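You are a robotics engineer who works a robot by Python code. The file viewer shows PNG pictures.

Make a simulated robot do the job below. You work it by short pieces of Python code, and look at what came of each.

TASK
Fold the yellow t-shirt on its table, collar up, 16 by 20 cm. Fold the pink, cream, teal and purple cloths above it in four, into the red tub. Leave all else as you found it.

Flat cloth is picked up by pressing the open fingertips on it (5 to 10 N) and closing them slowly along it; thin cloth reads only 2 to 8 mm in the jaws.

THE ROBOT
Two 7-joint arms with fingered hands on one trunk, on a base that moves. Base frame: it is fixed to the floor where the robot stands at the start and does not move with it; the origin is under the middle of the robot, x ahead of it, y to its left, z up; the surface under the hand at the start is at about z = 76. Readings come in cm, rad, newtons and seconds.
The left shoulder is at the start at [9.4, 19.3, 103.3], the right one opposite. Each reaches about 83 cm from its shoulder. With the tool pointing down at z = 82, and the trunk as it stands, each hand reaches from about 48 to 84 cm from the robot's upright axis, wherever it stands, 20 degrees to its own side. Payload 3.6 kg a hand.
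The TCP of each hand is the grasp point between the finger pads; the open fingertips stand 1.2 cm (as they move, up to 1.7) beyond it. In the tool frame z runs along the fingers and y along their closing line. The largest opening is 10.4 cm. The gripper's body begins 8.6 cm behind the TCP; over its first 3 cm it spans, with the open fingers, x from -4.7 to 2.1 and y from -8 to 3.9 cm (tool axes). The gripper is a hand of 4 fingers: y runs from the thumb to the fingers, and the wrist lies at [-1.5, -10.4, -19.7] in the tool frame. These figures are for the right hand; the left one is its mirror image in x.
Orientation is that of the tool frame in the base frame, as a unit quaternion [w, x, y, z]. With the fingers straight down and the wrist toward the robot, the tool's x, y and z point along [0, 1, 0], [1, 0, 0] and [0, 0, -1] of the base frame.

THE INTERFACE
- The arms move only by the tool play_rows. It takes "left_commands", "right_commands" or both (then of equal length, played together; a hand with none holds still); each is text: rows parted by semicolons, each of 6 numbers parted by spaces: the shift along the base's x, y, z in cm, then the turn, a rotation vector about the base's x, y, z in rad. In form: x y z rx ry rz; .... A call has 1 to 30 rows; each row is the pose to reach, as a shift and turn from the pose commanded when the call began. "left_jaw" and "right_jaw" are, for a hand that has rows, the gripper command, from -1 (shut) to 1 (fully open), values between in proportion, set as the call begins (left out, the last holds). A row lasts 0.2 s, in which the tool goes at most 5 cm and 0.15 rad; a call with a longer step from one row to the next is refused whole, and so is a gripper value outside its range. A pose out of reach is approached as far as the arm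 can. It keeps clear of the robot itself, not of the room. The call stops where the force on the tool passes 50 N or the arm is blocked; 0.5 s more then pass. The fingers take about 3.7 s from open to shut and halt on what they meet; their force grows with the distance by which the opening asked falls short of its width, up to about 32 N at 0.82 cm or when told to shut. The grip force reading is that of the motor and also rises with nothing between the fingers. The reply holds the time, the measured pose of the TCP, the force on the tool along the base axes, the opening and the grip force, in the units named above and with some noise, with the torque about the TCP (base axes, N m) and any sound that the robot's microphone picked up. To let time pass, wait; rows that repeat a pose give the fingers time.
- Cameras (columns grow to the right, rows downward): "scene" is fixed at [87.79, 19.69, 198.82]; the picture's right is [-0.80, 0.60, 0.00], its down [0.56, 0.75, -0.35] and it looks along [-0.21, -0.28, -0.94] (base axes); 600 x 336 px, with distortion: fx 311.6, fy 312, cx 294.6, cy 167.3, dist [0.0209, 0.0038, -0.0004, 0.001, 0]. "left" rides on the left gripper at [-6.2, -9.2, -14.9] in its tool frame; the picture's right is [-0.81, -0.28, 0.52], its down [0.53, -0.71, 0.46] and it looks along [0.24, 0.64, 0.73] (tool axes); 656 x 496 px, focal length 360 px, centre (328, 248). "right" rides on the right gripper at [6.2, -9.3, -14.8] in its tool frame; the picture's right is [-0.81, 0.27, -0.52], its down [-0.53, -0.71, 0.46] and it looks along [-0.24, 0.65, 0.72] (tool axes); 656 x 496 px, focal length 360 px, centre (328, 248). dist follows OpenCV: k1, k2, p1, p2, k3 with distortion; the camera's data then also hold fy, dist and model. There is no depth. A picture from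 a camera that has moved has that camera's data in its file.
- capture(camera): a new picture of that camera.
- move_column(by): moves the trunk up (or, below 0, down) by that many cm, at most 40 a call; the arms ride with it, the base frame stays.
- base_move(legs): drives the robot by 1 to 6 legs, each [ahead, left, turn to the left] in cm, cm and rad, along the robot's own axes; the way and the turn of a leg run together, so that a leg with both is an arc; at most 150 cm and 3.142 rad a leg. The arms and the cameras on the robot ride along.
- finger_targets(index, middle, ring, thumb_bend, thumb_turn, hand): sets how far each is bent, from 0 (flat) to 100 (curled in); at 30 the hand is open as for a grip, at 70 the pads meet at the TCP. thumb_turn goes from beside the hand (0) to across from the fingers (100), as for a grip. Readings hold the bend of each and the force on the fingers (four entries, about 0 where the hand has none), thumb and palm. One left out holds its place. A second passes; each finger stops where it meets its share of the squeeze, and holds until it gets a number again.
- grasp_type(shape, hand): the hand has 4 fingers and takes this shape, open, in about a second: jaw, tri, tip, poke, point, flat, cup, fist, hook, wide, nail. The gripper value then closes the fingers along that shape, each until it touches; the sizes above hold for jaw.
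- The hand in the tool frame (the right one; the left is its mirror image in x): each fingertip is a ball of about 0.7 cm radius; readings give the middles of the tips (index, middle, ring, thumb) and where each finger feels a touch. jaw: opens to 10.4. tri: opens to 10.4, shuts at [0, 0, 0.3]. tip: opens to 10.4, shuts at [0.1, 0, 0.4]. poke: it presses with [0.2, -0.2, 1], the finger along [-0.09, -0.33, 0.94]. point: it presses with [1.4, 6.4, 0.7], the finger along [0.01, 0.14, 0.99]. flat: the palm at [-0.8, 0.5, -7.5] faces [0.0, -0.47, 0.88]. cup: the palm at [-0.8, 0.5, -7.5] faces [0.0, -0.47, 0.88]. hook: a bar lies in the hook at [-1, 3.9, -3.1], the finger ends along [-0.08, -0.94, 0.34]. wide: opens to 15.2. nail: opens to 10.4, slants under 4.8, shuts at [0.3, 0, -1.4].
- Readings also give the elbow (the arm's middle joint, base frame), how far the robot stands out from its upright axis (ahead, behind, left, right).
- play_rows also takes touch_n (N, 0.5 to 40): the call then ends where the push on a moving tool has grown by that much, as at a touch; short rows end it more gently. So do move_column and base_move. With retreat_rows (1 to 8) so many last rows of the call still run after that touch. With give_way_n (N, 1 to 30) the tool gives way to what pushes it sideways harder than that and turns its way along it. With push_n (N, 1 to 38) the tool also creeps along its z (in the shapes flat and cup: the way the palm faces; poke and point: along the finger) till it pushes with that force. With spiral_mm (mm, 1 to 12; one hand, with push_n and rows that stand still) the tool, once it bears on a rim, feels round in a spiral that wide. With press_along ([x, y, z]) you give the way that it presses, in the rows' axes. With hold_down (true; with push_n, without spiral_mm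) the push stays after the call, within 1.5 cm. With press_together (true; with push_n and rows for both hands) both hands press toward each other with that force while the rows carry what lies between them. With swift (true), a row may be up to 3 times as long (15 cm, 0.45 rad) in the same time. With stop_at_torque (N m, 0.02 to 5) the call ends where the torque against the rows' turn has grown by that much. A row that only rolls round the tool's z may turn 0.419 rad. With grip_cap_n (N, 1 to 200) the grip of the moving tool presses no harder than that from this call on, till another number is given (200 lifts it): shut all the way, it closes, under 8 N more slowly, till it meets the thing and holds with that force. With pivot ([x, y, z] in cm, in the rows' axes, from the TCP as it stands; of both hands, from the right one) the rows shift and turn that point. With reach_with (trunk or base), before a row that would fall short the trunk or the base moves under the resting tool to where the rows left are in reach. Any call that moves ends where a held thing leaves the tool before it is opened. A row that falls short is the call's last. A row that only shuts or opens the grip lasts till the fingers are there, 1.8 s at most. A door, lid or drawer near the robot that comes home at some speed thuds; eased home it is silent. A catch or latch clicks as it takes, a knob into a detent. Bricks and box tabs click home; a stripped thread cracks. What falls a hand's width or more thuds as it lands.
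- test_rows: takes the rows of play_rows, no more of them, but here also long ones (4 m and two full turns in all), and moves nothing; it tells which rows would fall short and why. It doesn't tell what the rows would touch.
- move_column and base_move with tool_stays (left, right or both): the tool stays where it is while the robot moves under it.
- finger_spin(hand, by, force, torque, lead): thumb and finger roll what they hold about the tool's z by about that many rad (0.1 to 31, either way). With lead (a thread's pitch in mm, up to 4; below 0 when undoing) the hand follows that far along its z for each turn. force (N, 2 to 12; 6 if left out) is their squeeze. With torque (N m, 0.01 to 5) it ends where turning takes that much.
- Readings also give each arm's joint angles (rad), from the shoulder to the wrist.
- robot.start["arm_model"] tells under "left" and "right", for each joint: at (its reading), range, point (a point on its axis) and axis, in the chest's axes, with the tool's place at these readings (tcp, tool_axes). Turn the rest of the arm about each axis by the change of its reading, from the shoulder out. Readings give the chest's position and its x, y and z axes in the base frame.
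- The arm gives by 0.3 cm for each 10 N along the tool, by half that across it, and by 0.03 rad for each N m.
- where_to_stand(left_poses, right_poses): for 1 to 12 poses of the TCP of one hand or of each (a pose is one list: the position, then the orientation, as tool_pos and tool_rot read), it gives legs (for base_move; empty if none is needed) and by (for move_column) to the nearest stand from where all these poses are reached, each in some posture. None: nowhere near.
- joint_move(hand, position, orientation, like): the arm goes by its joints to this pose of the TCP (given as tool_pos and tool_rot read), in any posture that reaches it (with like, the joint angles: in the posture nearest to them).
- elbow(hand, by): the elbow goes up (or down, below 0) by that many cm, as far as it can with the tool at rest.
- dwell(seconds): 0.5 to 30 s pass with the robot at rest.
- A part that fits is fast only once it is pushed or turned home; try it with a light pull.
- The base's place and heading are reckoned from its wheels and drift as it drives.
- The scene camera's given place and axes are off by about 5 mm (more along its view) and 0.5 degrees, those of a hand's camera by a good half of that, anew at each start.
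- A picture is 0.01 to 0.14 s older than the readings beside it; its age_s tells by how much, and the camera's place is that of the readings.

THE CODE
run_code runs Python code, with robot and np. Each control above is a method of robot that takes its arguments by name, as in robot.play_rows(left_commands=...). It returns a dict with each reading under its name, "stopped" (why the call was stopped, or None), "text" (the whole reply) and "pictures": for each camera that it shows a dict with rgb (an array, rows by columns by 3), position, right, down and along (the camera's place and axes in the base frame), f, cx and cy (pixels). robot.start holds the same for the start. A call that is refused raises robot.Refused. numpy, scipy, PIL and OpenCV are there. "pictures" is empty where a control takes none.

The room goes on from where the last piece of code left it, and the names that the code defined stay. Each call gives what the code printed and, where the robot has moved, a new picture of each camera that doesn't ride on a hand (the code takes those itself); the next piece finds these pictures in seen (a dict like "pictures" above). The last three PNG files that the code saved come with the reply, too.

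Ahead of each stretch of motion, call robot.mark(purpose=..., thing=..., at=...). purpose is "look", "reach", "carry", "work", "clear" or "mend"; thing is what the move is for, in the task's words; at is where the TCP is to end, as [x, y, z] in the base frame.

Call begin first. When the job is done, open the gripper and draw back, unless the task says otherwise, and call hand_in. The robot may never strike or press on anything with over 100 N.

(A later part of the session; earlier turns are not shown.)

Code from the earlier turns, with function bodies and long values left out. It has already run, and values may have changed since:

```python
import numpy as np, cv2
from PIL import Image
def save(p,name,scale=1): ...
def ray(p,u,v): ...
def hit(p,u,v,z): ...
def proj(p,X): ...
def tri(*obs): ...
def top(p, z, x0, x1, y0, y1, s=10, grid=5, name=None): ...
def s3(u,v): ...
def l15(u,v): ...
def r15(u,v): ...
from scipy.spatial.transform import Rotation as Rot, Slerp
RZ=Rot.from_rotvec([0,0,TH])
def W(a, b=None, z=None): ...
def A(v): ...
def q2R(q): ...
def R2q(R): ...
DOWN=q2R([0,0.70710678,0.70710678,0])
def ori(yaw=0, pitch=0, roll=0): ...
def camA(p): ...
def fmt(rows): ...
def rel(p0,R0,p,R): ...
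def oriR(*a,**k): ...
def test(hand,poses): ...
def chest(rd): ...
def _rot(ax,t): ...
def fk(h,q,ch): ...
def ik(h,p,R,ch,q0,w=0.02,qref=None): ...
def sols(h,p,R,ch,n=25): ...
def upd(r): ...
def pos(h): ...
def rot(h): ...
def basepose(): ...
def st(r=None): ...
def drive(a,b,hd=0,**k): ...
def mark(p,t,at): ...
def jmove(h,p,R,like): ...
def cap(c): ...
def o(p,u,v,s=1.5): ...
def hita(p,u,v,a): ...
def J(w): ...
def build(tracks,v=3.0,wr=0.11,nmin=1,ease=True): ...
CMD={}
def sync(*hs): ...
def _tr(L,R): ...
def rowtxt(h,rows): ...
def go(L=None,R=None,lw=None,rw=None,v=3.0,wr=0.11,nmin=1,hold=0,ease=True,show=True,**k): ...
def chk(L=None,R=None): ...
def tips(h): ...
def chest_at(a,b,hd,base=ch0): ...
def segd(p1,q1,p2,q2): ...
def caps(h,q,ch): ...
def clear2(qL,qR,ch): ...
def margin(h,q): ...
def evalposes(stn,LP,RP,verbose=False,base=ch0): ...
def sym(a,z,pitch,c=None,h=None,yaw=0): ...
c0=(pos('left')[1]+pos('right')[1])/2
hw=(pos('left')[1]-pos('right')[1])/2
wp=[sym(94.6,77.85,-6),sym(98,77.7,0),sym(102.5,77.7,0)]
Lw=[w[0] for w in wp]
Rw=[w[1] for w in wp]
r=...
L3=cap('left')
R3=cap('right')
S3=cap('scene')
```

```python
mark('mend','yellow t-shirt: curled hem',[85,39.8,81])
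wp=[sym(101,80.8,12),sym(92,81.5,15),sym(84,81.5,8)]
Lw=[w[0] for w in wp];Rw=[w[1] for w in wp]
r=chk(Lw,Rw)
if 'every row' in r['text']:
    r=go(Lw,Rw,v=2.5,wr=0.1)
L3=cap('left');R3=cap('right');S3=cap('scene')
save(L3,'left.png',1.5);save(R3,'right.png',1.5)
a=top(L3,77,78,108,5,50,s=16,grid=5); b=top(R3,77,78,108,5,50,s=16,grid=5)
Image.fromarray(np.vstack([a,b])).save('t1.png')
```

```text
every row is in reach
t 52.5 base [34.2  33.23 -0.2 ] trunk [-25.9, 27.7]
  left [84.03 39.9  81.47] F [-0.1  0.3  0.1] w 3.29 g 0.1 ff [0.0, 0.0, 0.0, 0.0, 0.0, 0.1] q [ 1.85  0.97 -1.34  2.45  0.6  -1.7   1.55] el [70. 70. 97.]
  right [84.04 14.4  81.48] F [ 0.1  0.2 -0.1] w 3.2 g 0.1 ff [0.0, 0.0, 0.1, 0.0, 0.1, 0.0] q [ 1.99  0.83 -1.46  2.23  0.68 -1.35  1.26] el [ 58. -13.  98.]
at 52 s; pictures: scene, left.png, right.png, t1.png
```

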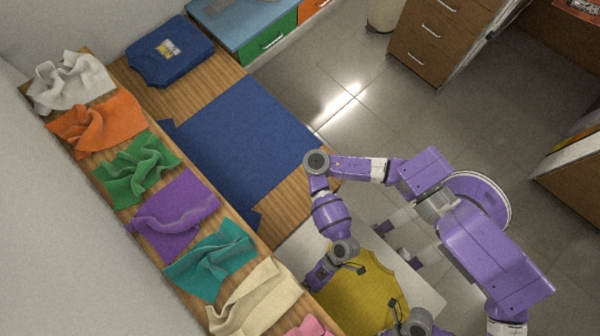

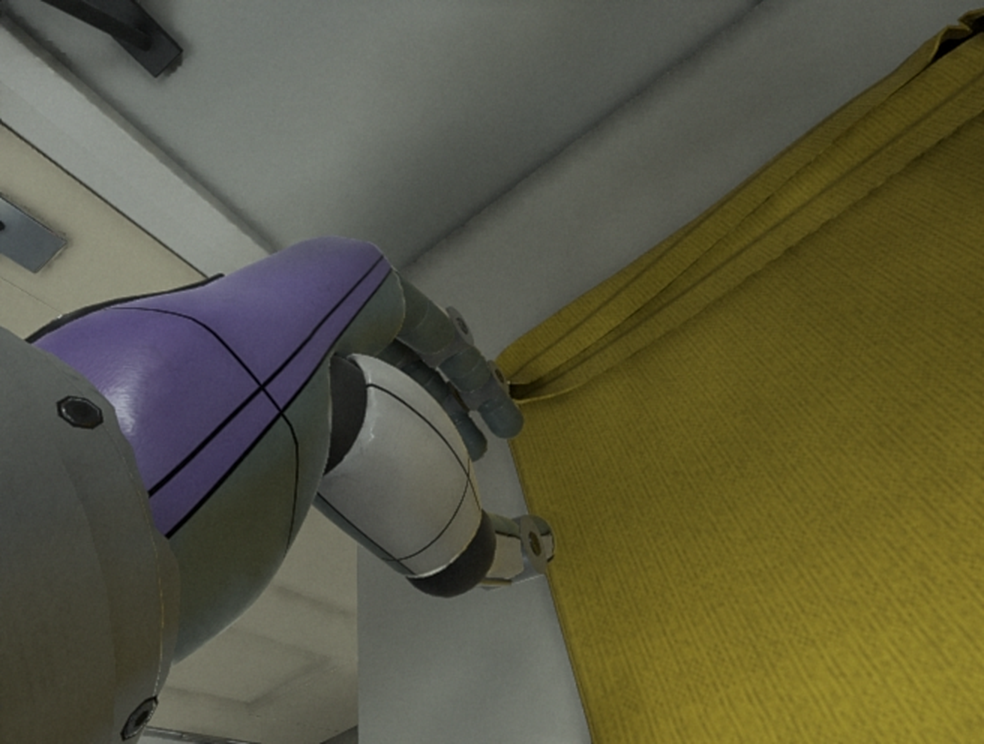

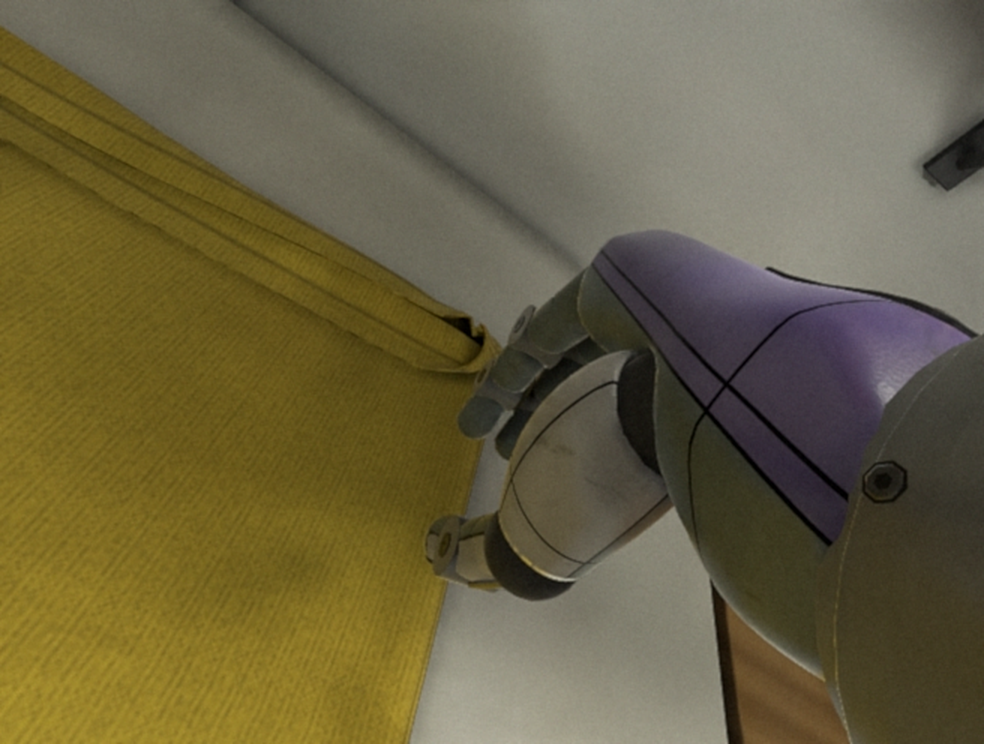

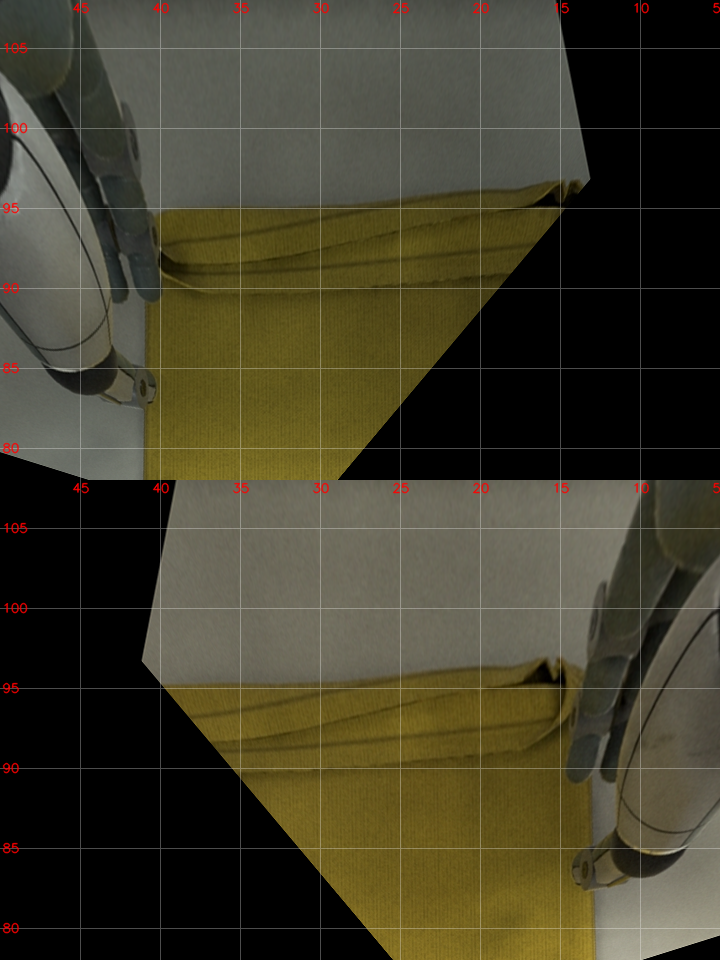

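```python
c0=26.5; hw=11.3
mark('mend','yellow t-shirt: stroke the curled hem flat',[98.5,c0+hw,77.6])
wp=[sym(85,78.6,-6),sym(86.3,77.68,-7),sym(92.5,77.68,-7)]
Lw=[w[0] for w in wp];Rw=[w[1] for w in wp]
r=go(Lw,Rw,v=1.0,wr=0.1)
print(tips('left').round(2),tips('right').round(2))
L3=cap('left');R3=cap('right');S3=cap('scene')
save(L3,'left.png',1.5);save(R3,'right.png',1.5)
```

```text
t 55.8 base [34.2  33.23 -0.2 ] trunk [-25.9, 27.7]
  left [92.46 37.78 77.68] F [-0.9  0.1  0.2] w 3.28 g 0.1 ff [0.0, 0.0, 0.1, 0.0, 0.0, 0.0] q [ 1.87  0.8  -1.3   1.91  0.87 -1.51  1.26] el [73. 66. 96.]
  right [92.54 15.2  77.69] F [ 0.1 -0.2  0.2] w 3.22 g 0.1 ff [0.0, 0.0, 0.0, 0.1, 0.0, 0.0] q [ 2.03  0.55 -1.48  1.63  1.01 -1.26  0.94] el [64. -7. 99.]
[[94.55 37.19 77.09]
 [94.62 38.98 77.07]
 [94.7  40.62 77.23]
 [90.1  37.8  77.74]] [[94.6  15.84 77.11]
 [94.71 14.1  77.06]
 [94.7  12.49 77.41]
 [90.13 15.24 77.66]]
at 56 s; pictures: scene, left.png, right.png
```

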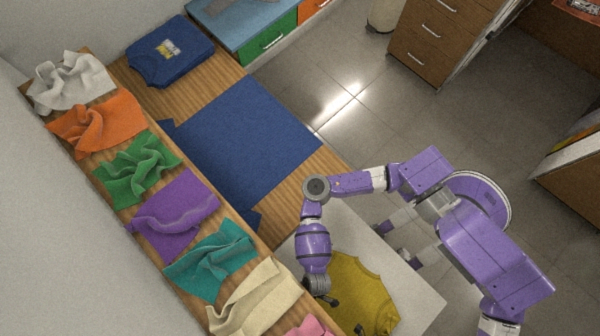

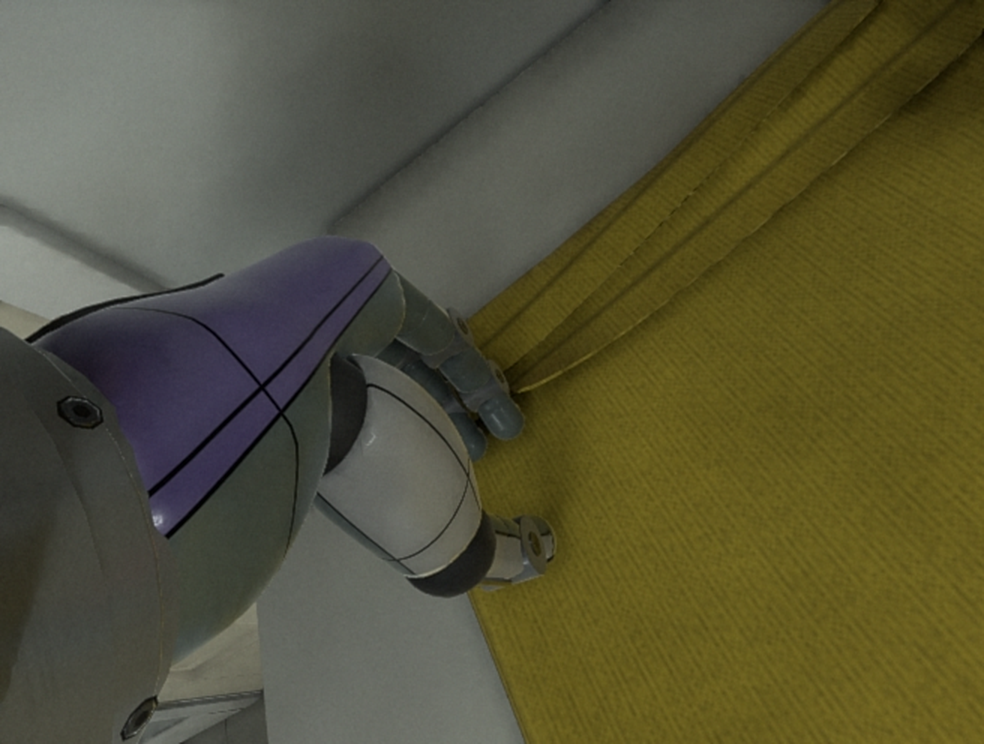

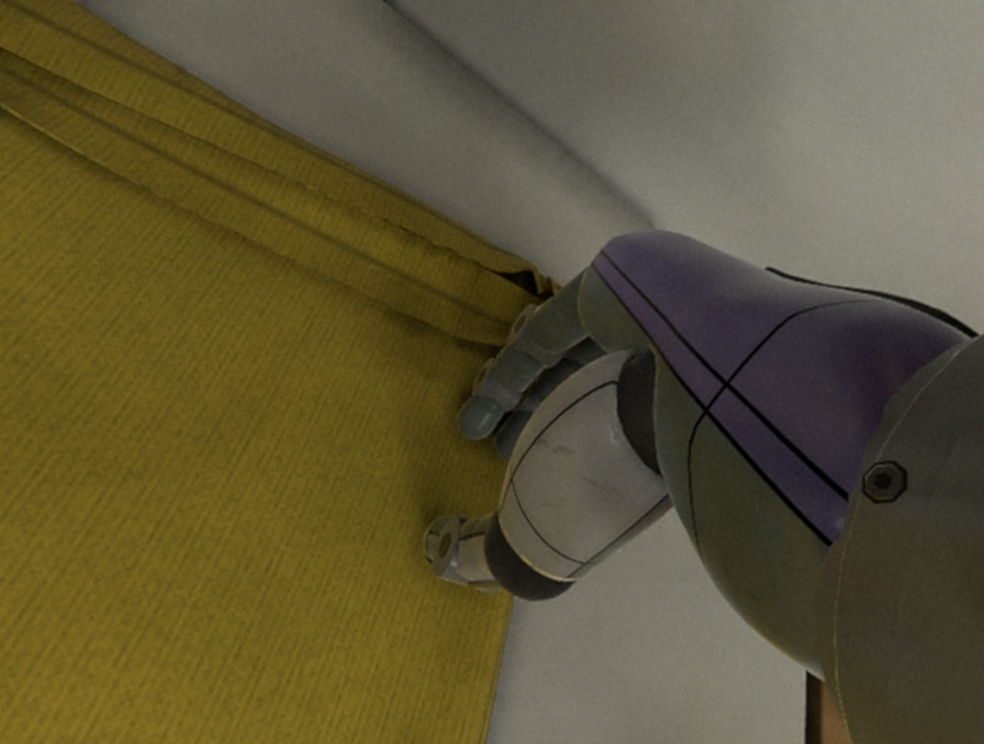

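```python
def anch(ta,w,tz,fz):
    ph=np.arcsin((fz-tz+0.1)/(w+1.47)); e=w/2+0.8
    return ta+e*np.cos(ph)-0.3*np.sin(ph), tz+e*np.sin(ph)+0.3*np.cos(ph), np.degrees(ph)
def rawgo(L=None,R=None,lw=None,rw=None,show=True,**k):
    kw=dict(k)
    for h,rows in (('left',L),('right',R)):
        if rows is not None: kw[h+'_commands']=rowtxt(h,[(np.array(p,float),r) for p,r in rows])
    if lw is not None: kw['left_jaw']=J(lw)
    if rw is not None: kw['right_jaw']=J(rw)
    r=upd(robot.play_rows(**kw))
    for h,rows in (('left',L),('right',R)):
        if rows is not None:
            CMD[h]=(np.array(rows[-1][0],float),rows[-1][1])
            if 'push_n' in k or r.get('stopped'): sync(h)
    if show: st(r)
    return r
a_,z_,p_=anch(92.2,1.3,76.9,77.17); print(a_,z_,p_)
wp=[sym(a_-0.4,z_+0.9,0),sym(a_,z_+0.7,p_),sym(a_,z_,p_)]
r=go([w[0] for w in wp],[w[1] for w in wp],lw=1.3,rw=1.3,v=0.4,wr=0.06)
print(tips('left').round(2),tips('right').round(2))
```

```text
93.59693411744819 77.3909939628033 7.676169719276375
t 58.1 base [34.2  33.23 -0.2 ] trunk [-25.9, 27.7]
  left [93.55 37.77 77.5 ] F [-0.7  0.2  2.3] w 1.23 g 0.0 ff [0.0, 0.1, 0.1, 0.0, 0.1, 0.0] q [ 1.82  0.84 -1.37  2.04  0.54 -1.46  1.4 ] el [72. 67. 95.]
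  right [93.59 15.2  77.51] F [0.  0.1 2.9] w 1.45 g 0.0 ff [0.1, 0.1, 0.0, 0.0, 0.0, 0.0] q [ 1.95  0.63 -1.48  1.8   0.67 -1.15  1.13] el [62. -8. 97.]
[[94.83 37.16 77.29]
 [94.87 38.79 77.24]
 [95.   40.5  77.72]
 [92.24 37.75 76.99]] [[94.91 15.71 77.28]
 [95.06 14.11 77.3 ]
 [95.03 12.57 77.68]
 [92.3  15.16 77.09]]
at 58 s; pictures: scene
```

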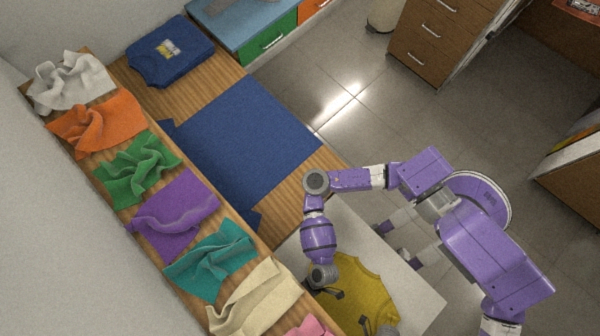

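```python
Lr=[];Rr=[]
for i in range(1,19):
    w=min(10.4,1.3+2.81*0.2*i)
    a_,z_,p_=anch(92.2,w,76.88,77.12)
    l,r_=sym(a_,z_,p_); Lr.append(l);Rr.append(r_)
r=rawgo(Lr,Rr,lw=10.4,rw=10.4)
print(tips('left').round(2),tips('right').round(2))
L3=cap('left');R3=cap('right');S3=cap('scene')
save(L3,'left.png',1.5);save(R3,'right.png',1.5)
a=top(L3,76.6,83,113,5,50,s=16,grid=5); b=top(R3,76.6,83,113,5,50,s=16,grid=5)
Image.fromarray(np.vstack([a,b])).save('t1.png')
```

```text
t 62.0 base [34.2  33.23 -0.2 ] trunk [-25.9, 27.7]
  left [98.15 37.84 77.32] F [-0.2  0.   0. ] w 9.82 g 0.1 ff [0.0, 0.0, 0.0, 0.1, 0.0, 0.1] q [ 1.89  0.76 -1.35  1.78  0.72 -1.37  1.23] el [74. 65. 96.]
  right [98.2  15.24 77.41] F [-0.3  0.  -0.1] w 10.38 g 0.0 ff [0.0, 0.0, 0.0, 0.1, 0.1, 0.0] q [ 2.01  0.49 -1.48  1.49  0.88 -1.11  0.93] el [65. -5. 98.]
[[103.91  37.31  77.21]
 [104.17  38.95  77.09]
 [104.16  40.54  77.5 ]
 [ 92.13  37.77  77.06]] [[104.02  15.84  77.25]
 [104.1   14.18  77.16]
 [104.2   12.58  77.6 ]
 [ 92.22  15.26  77.06]]
at 62 s; pictures: scene, left.png, right.png, t1.png
```

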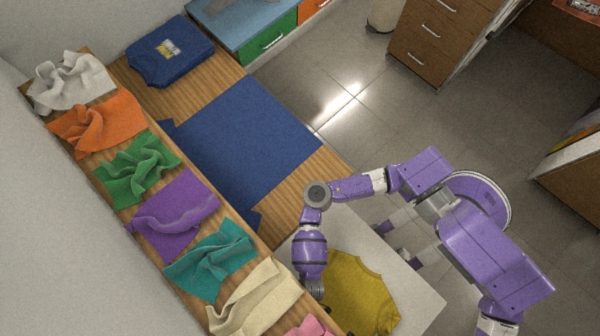

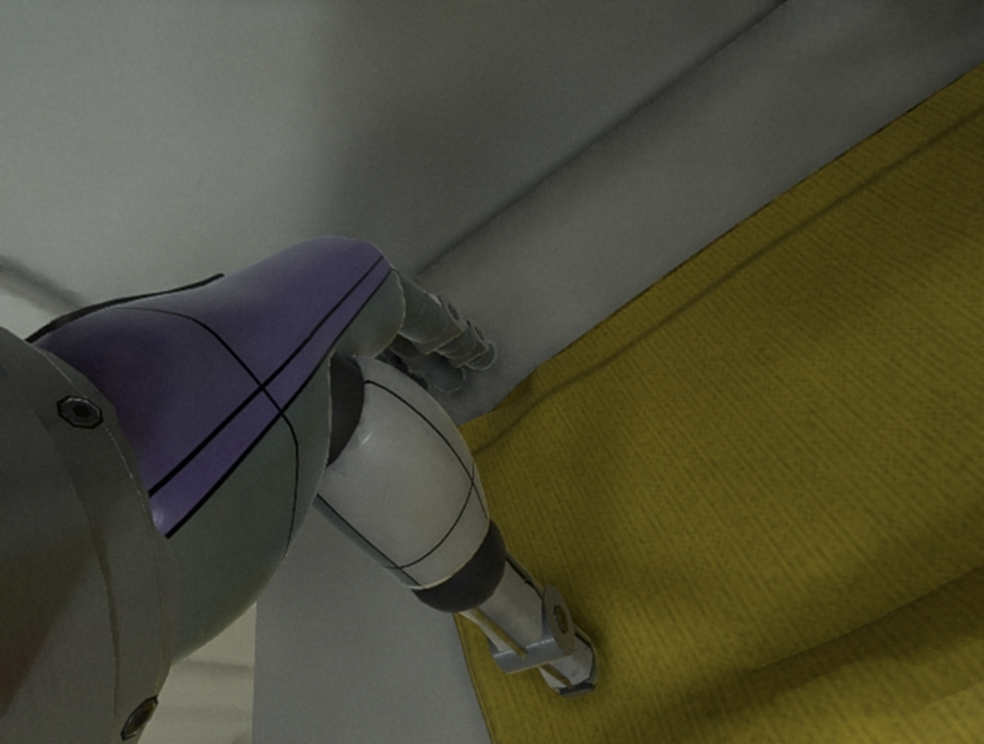

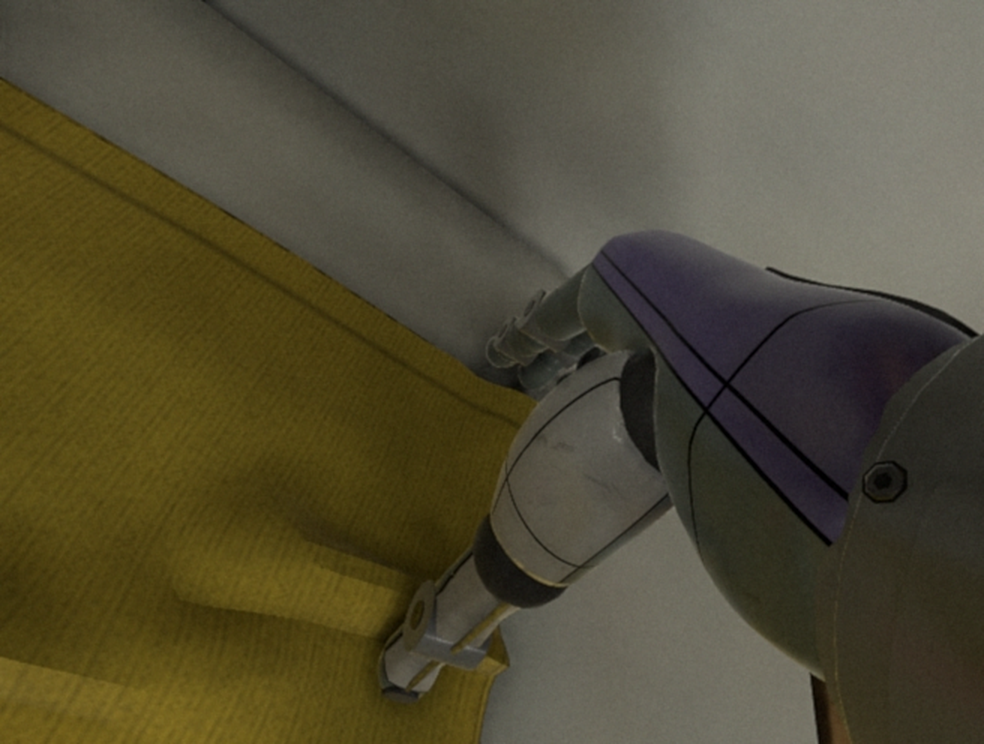

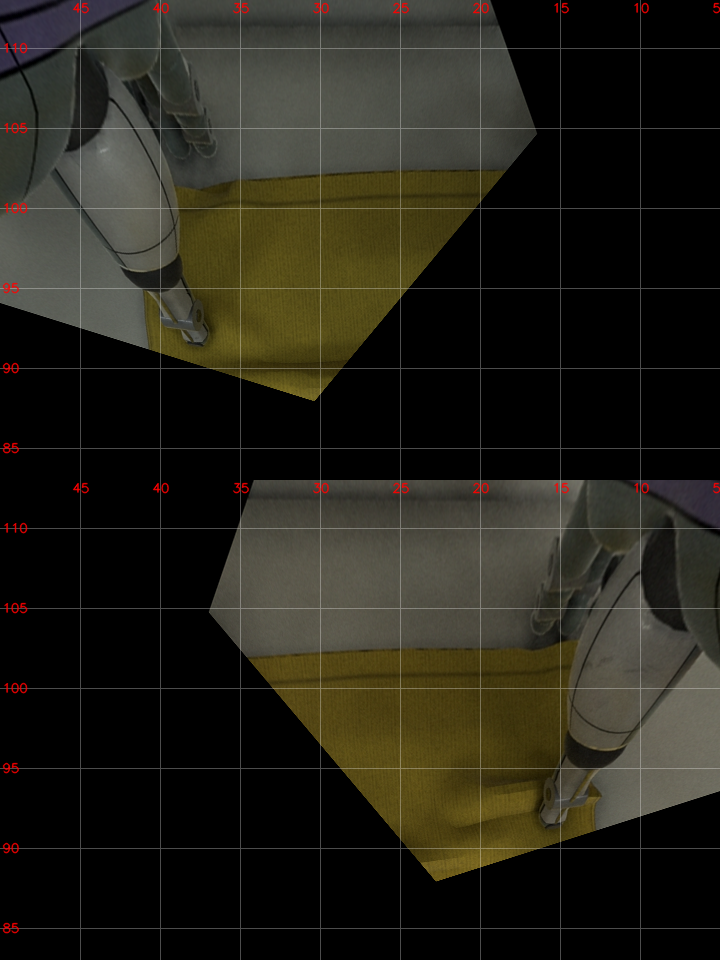

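```python
sync()
c0=26.5
mark('reach','yellow t-shirt shoulders',[72,c0+13,86])
wp=[sym(97.5,80.3,8),sym(88,82,8,yaw=20),sym(72,86,0,h=13,yaw=70)]
Lw=[w[0] for w in wp];Rw=[w[1] for w in wp]
r=chk(Lw,Rw)
if 'every row' in r['text']:
    r=go(Lw,Rw,lw=3,rw=3,v=2.5,wr=0.11)
    L3=cap('left');R3=cap('right');S3=cap('scene')
    save(L3,'left.png',1.5);save(R3,'right.png',1.5)
    top(S3,76.3,45,100,-8,58,s=14,grid=5,name='t1.png')
```

```text
left hand would fall short: row 3 (row 3: joint 4 at its end (1 is at the shoulder); short by 3.7 cm and 0.175 rad; the last pose is in reach with the trunk moved by -10.0 cm; with reach_with the robot looks for a place from which the rows are in reach)
at 62 s; pictures: scene
```

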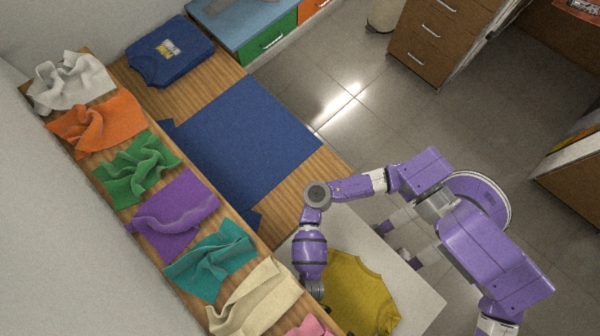

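```python
mark('reach','yellow t-shirt sleeves',[75,c0+13,85])
wp=[sym(97.5,80.3,8),sym(89,82,5,yaw=25),sym(75,85,0,h=13,yaw=85)]
Lw=[w[0] for w in wp];Rw=[w[1] for w in wp]
r=chk(Lw,Rw)
if 'every row' in r['text']:
    r=go(Lw,Rw,lw=3,rw=3,v=2.5,wr=0.11)
    L3=cap('left');R3=cap('right');S3=cap('scene')
    save(L3,'left.png',1.5);save(R3,'right.png',1.5)
    top(S3,76.3,45,100,-8,58,s=14,grid=5,name='t1.png')
```

```text
every row is in reach
t 65.9 base [34.2  33.23 -0.2 ] trunk [-25.9, 27.7]
  left [75.03 39.5  85.02] F [-0.4  0.   0. ] w 3.02 g 0.1 ff [0.0, 0.1, 0.0, 0.0, 0.0, 0.0] q [ 1.97  1.27 -1.25  2.34  1.75 -1.06 -0.26] el [ 64.  76. 101.]
  right [74.93 13.49 84.94] F [-0.1 -0.3  0. ] w 3.22 g 0.0 ff [0.0, 0.0, 0.0, 0.0, 0.1, 0.1] q [ 2.09  1.   -1.38  2.    1.98 -1.18 -0.74] el [ 53. -16. 102.]
at 66 s; pictures: scene, left.png, right.png, t1.png
```

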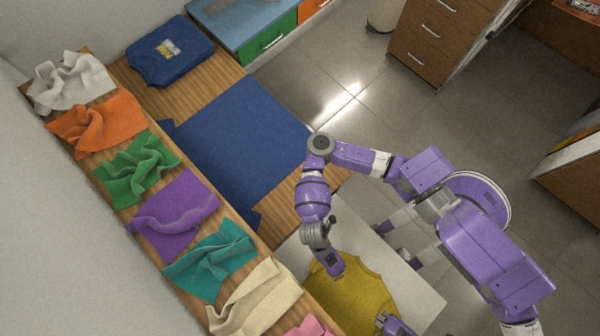

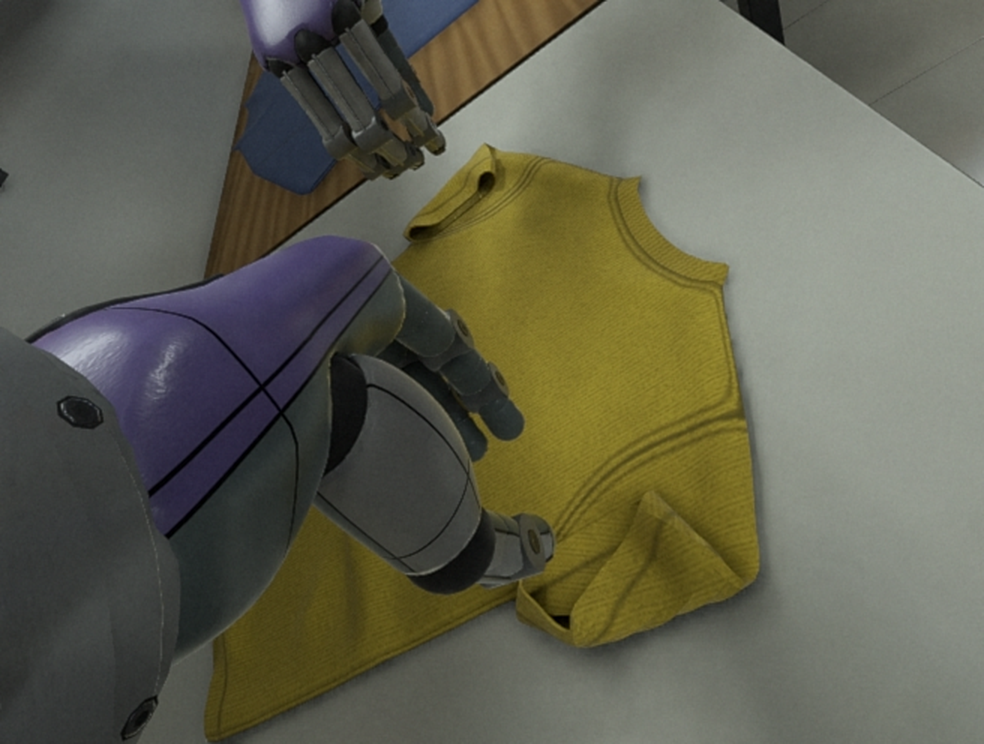

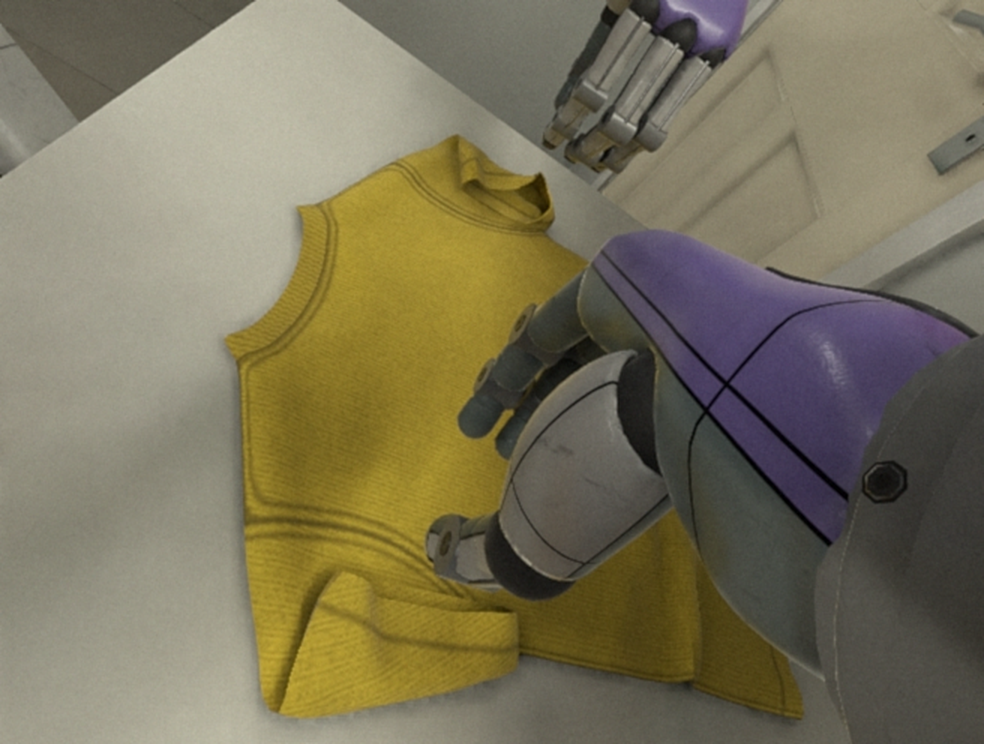

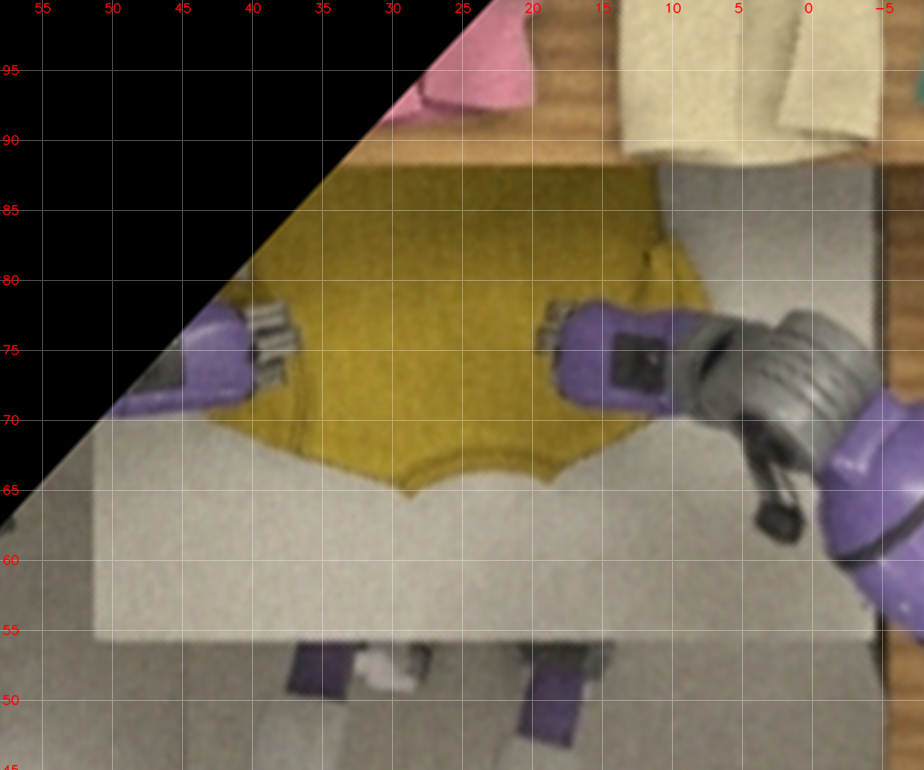

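```python
a=top(L3,76.4,58,108,0,50,s=15,grid=5); b=top(R3,76.4,58,108,0,50,s=15,grid=5)
Image.fromarray(np.hstack([a,b])).save('t1.png')
print('Lsleeve tip',tri(o(L3,648,491),o(R3,463,184)))
print('Lsleeve fold near',tri(o(L3,757,580),o(R3,456,135)))
print('Lsleeve peak',tri(o(L3,575,643),o(R3,542,173)))
print('Rsleeve tip',tri(o(L3,492,180),o(R3,343,572)))
print('Rsleeve fold near',tri(o(L3,487,145),o(R3,280,714)))
print('neck L',tri(o(L3,728,264),o(R3,299,207)),'neck R',tri(o(L3,640,177),o(R3,224,338)))
```

```text
Lsleeve tip (array([71.6, 38.8, 76.8]), [0.19, 0.19])
Lsleeve fold near (array([69.5, 43.6, 76.9]), [0.02, 0.02])
Lsleeve peak (array([76.5, 43.8, 78.3]), [0.03, 0.03])
Rsleeve tip (array([73.4, 11.2, 76.5]), [0.07, 0.07])
Rsleeve fold near (array([73. ,  6. , 76.2]), [0.1, 0.1])
neck L (array([63.5, 29.1, 75.9]), [0.04, 0.04]) neck R (array([64.4, 19.2, 75.7]), [0.17, 0.17])
at 66 s; pictures: t1.png
```

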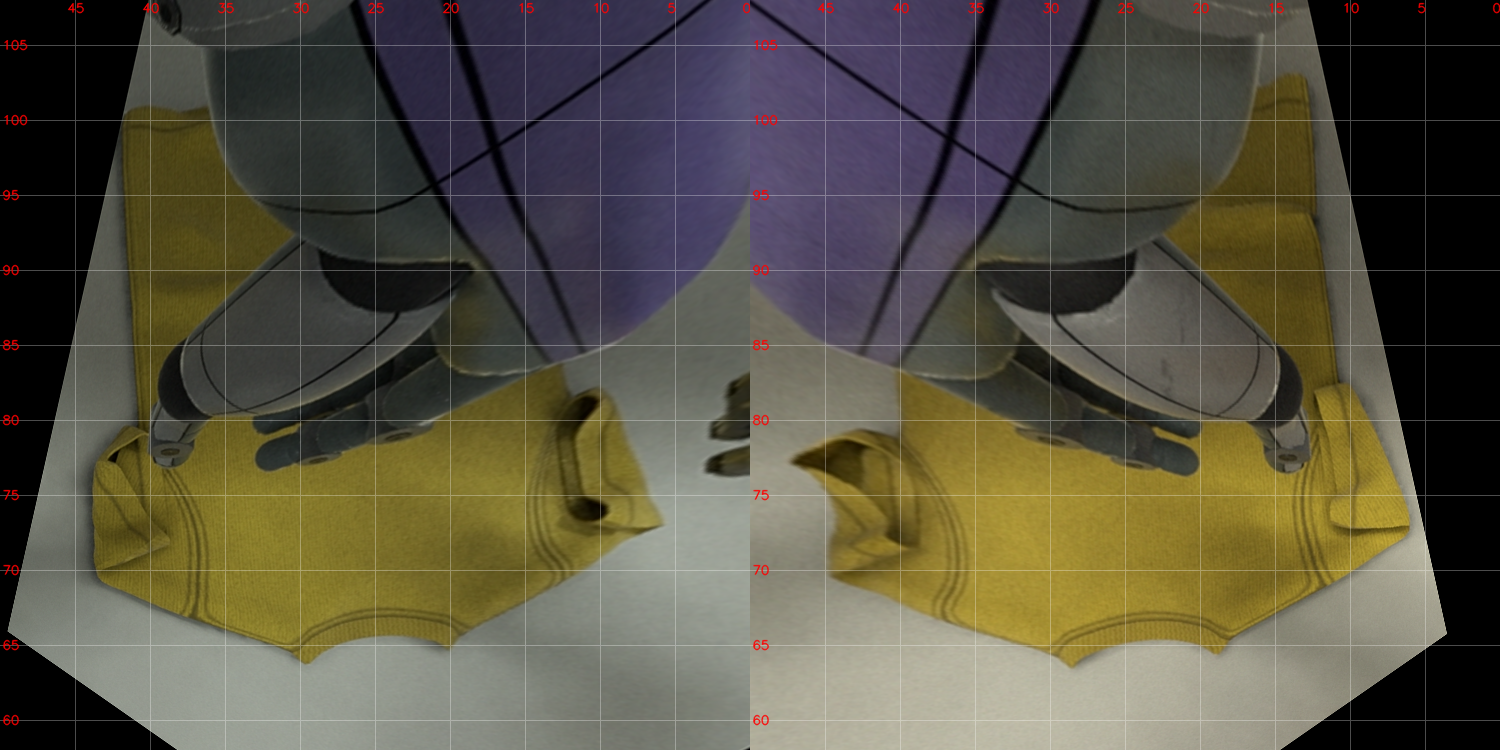

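```python
def hori(yaw,tilt=0,pitch=0):
    return RZ*Rot.from_rotvec([0,-np.radians(pitch),0])*Rot.from_rotvec([0,0,np.radians(yaw)])*DOWN*Rot.from_rotvec([-np.radians(tilt),0,0])
def tipT(h,w,which):
    s=1 if h=='right' else -1
    return np.array({'mid':[-1.1*s,w/2+0.67,0.4],'idx':[0.6*s,w/2+0.67,0.37],'thumb':[0,-(w/2+0.8),0.3]}[which])
def attip(h,w,which,p,R): return (np.array(p,float)-A(R.apply(tipT(h,w,which))),R)
RL=hori(-85,-15); RR=hori(85,-15)
Lw=[attip('left',3,'mid',p,RL) for p in ([73.3,36.3,79.5],[73.3,36.8,77.25],[73.6,42,77.22],[73.9,48.8,77.22])]
Rw=[attip('right',3,'mid',p,RR) for p in ([75.6,14.2,79.5],[75.6,13.7,77.25],[76.4,8.5,77.22],[77.4,1.7,77.22])]
r=chk(Lw,Rw)
if 'every row' in r['text']:
    mark('mend','yellow t-shirt: stroke the curled sleeves flat',Lw[-1][0])
    r=go(Lw[:2],Rw[:2],v=1.6,wr=0.1); print(tips('left').round(2),tips('right').round(2))
    r=go(Lw[2:],Rw[2:],v=0.9,wr=0.1)
    L3=cap('left');R3=cap('right');S3=cap('scene')
    save(L3,'left.png',1.5);save(R3,'right.png',1.5)
    top(S3,76.3,45,100,-8,58,s=14,grid=5,name='t1.png')
```

```text
every row is in reach
t 67.7 base [34.2  33.23 -0.2 ] trunk [-25.9, 27.7]
  left [72.09 38.66 78.22] F [ 0.6  0.5 -0.2] w 3.02 g 0.1 ff [0.0, 0.0, 0.0, 0.1, 0.1, 0.0] q [ 1.96  1.07 -1.42  2.4   1.43 -1.22  0.03] el [69. 72. 99.]
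  right [74.3  11.79 78.13] F [-0.1  0.2  0.2] w 3.22 g 4.3 ff [0.0, 0.1, 0.0, 0.0, 0.1, 0.0] q [ 2.09  0.93 -1.54  2.04  1.7  -1.23 -0.6 ] el [ 56. -14. 101.]
[[71.73 36.6  77.24]
 [73.32 36.72 77.28]
 [75.01 36.74 77.62]
 [71.75 40.96 78.52]] [[73.88 13.79 77.28]
 [75.49 13.69 77.17]
 [77.09 13.72 77.45]
 [74.1   9.51 78.47]]
t: 68.3
left_tool_pos: [66.88, 47.35, 78.26]
left_tool_rot: [-0.128, 0.986, 0.102, -0.014]
left_wrist_force: [0.4, 0.3, 0.2]
left_torque: [-0.05, 0.06, 0.0]
left_width: 3.02
left_grip_force: 0.1
left_shape: jaw
left_bend: [59.0, 59.0, 59.0, 58.0, 100.0]
left_finger forces: [0.1, 0.0, 0.0, 0.0, 0.1, 0.1]
left_fingertips: [[-0.54, 2.2, 0.43], [1.06, 2.21, 0.38], [2.74, 2.25, 0.02], [-0.13, -2.32, 0.31]]
left_joint angles: [1.955, 1.082, -1.422, 2.405, 1.433, -1.222, 0.021]
left_elbow: [59.2, 80.4, 99.3]
right_tool_pos: [72.47, 20.17, 78.16]
right_tool_rot: [0.002, -0.015, 0.991, -0.13]
right_wri
STOPPED: stopped in row 2 (right hand): the held thing left the tool; the commanded pose is now the measured one
t 68.3 base [34.2  33.23 -0.2 ] trunk [-25.9, 27.7]
  left [72.07 39.   78.26] F [0.4 0.2 0.2] w 3.02 g 0.1 ff [0.1, 0.0, 0.0, 0.0, 0.1, 0.1] q [ 1.96  1.08 -1.42  2.4   1.43 -1.22  0.02] el [68. 73. 99.]
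  right [74.36 11.35 78.16] F [ 0.3 -0.2 -0.1] w 3.0 g 0.1 ff [0.0, 0.0, 0.1, 0.0, 0.0, 0.1] q [ 2.09  0.94 -1.53  2.03  1.7  -1.23 -0.62] el [ 55. -15. 101.]
at 68 s; pictures: scene, left.png, right.png, t1.png
```

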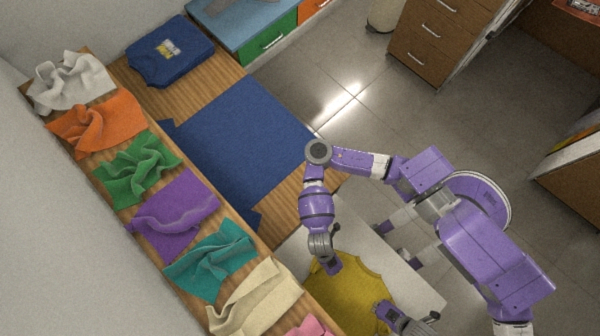

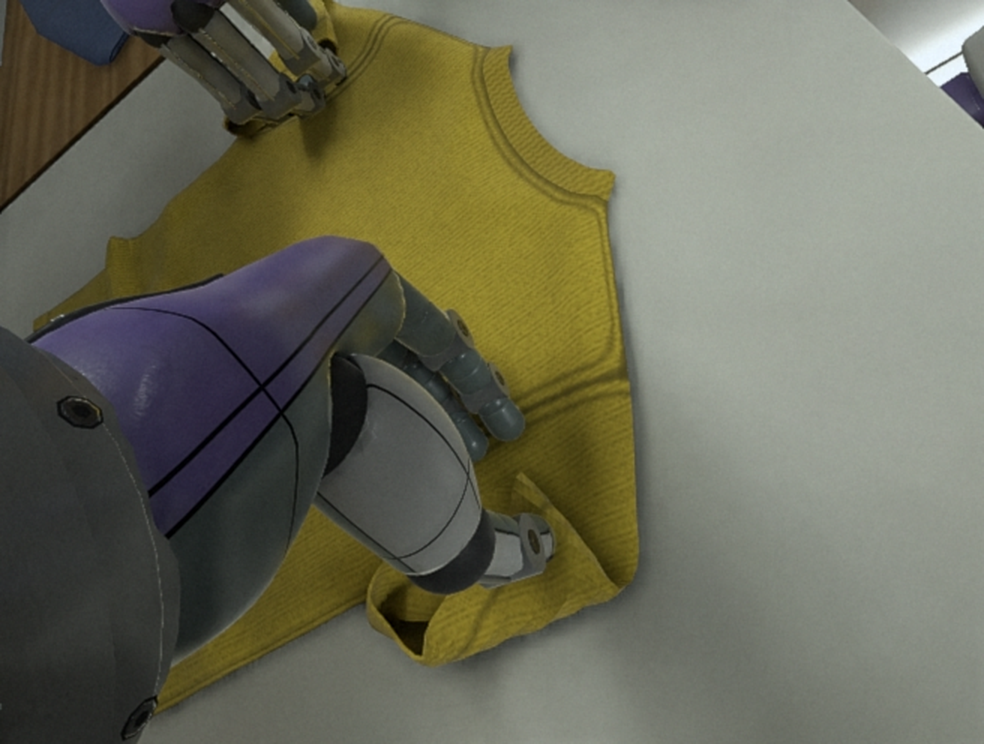

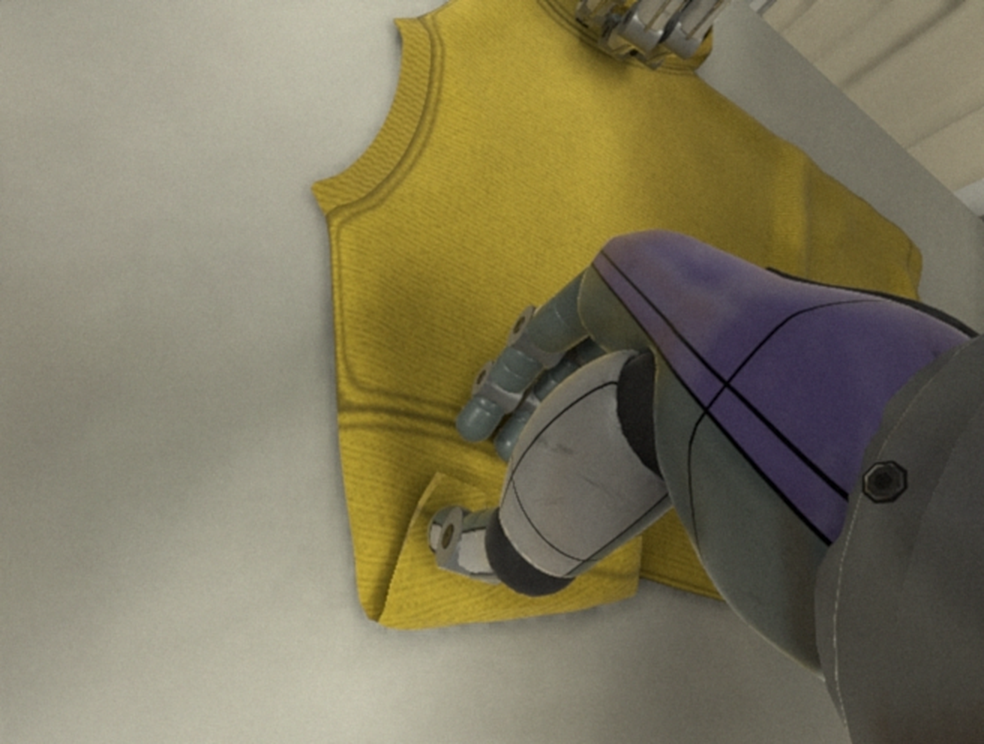

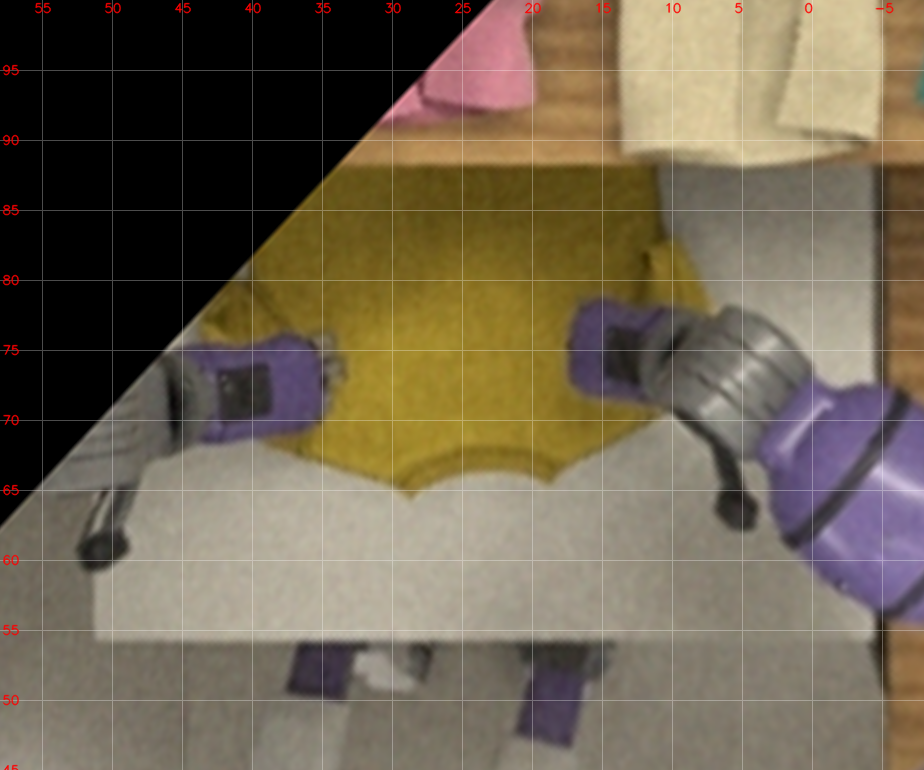

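```python
r=go(Lw[2:],Rw[2:],v=0.9,wr=0.1)
L3=cap('left');R3=cap('right');S3=cap('scene')
save(L3,'left.png',1.5);save(R3,'right.png',1.5)
a=top(L3,76.4,58,108,-3,53,s=13,grid=5); b=top(R3,76.4,58,108,-3,53,s=13,grid=5)
Image.fromarray(np.hstack([a,b])).save('t1.png')
```

```text
t 71.9 base [34.2  33.23 -0.2 ] trunk [-25.9, 27.7]
  left [72.68 50.65 78.21] F [ 0.4  0.5 -0.2] w 3.02 g 0.0 ff [0.1, 0.0, 0.0, 0.0, 0.0, 0.0] q [ 1.89  1.51 -1.37  2.39  1.64 -1.15 -0.45] el [ 57.  80. 102.]
  right [76.12 -0.28 78.17] F [ 0.1 -0.1  0. ] w 3.01 g 0.0 ff [0.0, 0.0, 0.0, 0.0, 0.1, 0.0] q [ 2.08  1.1  -1.5   1.8   1.83 -1.32 -1.02] el [ 51. -17. 101.]
at 72 s; pictures: scene, left.png, right.png, t1.png
```

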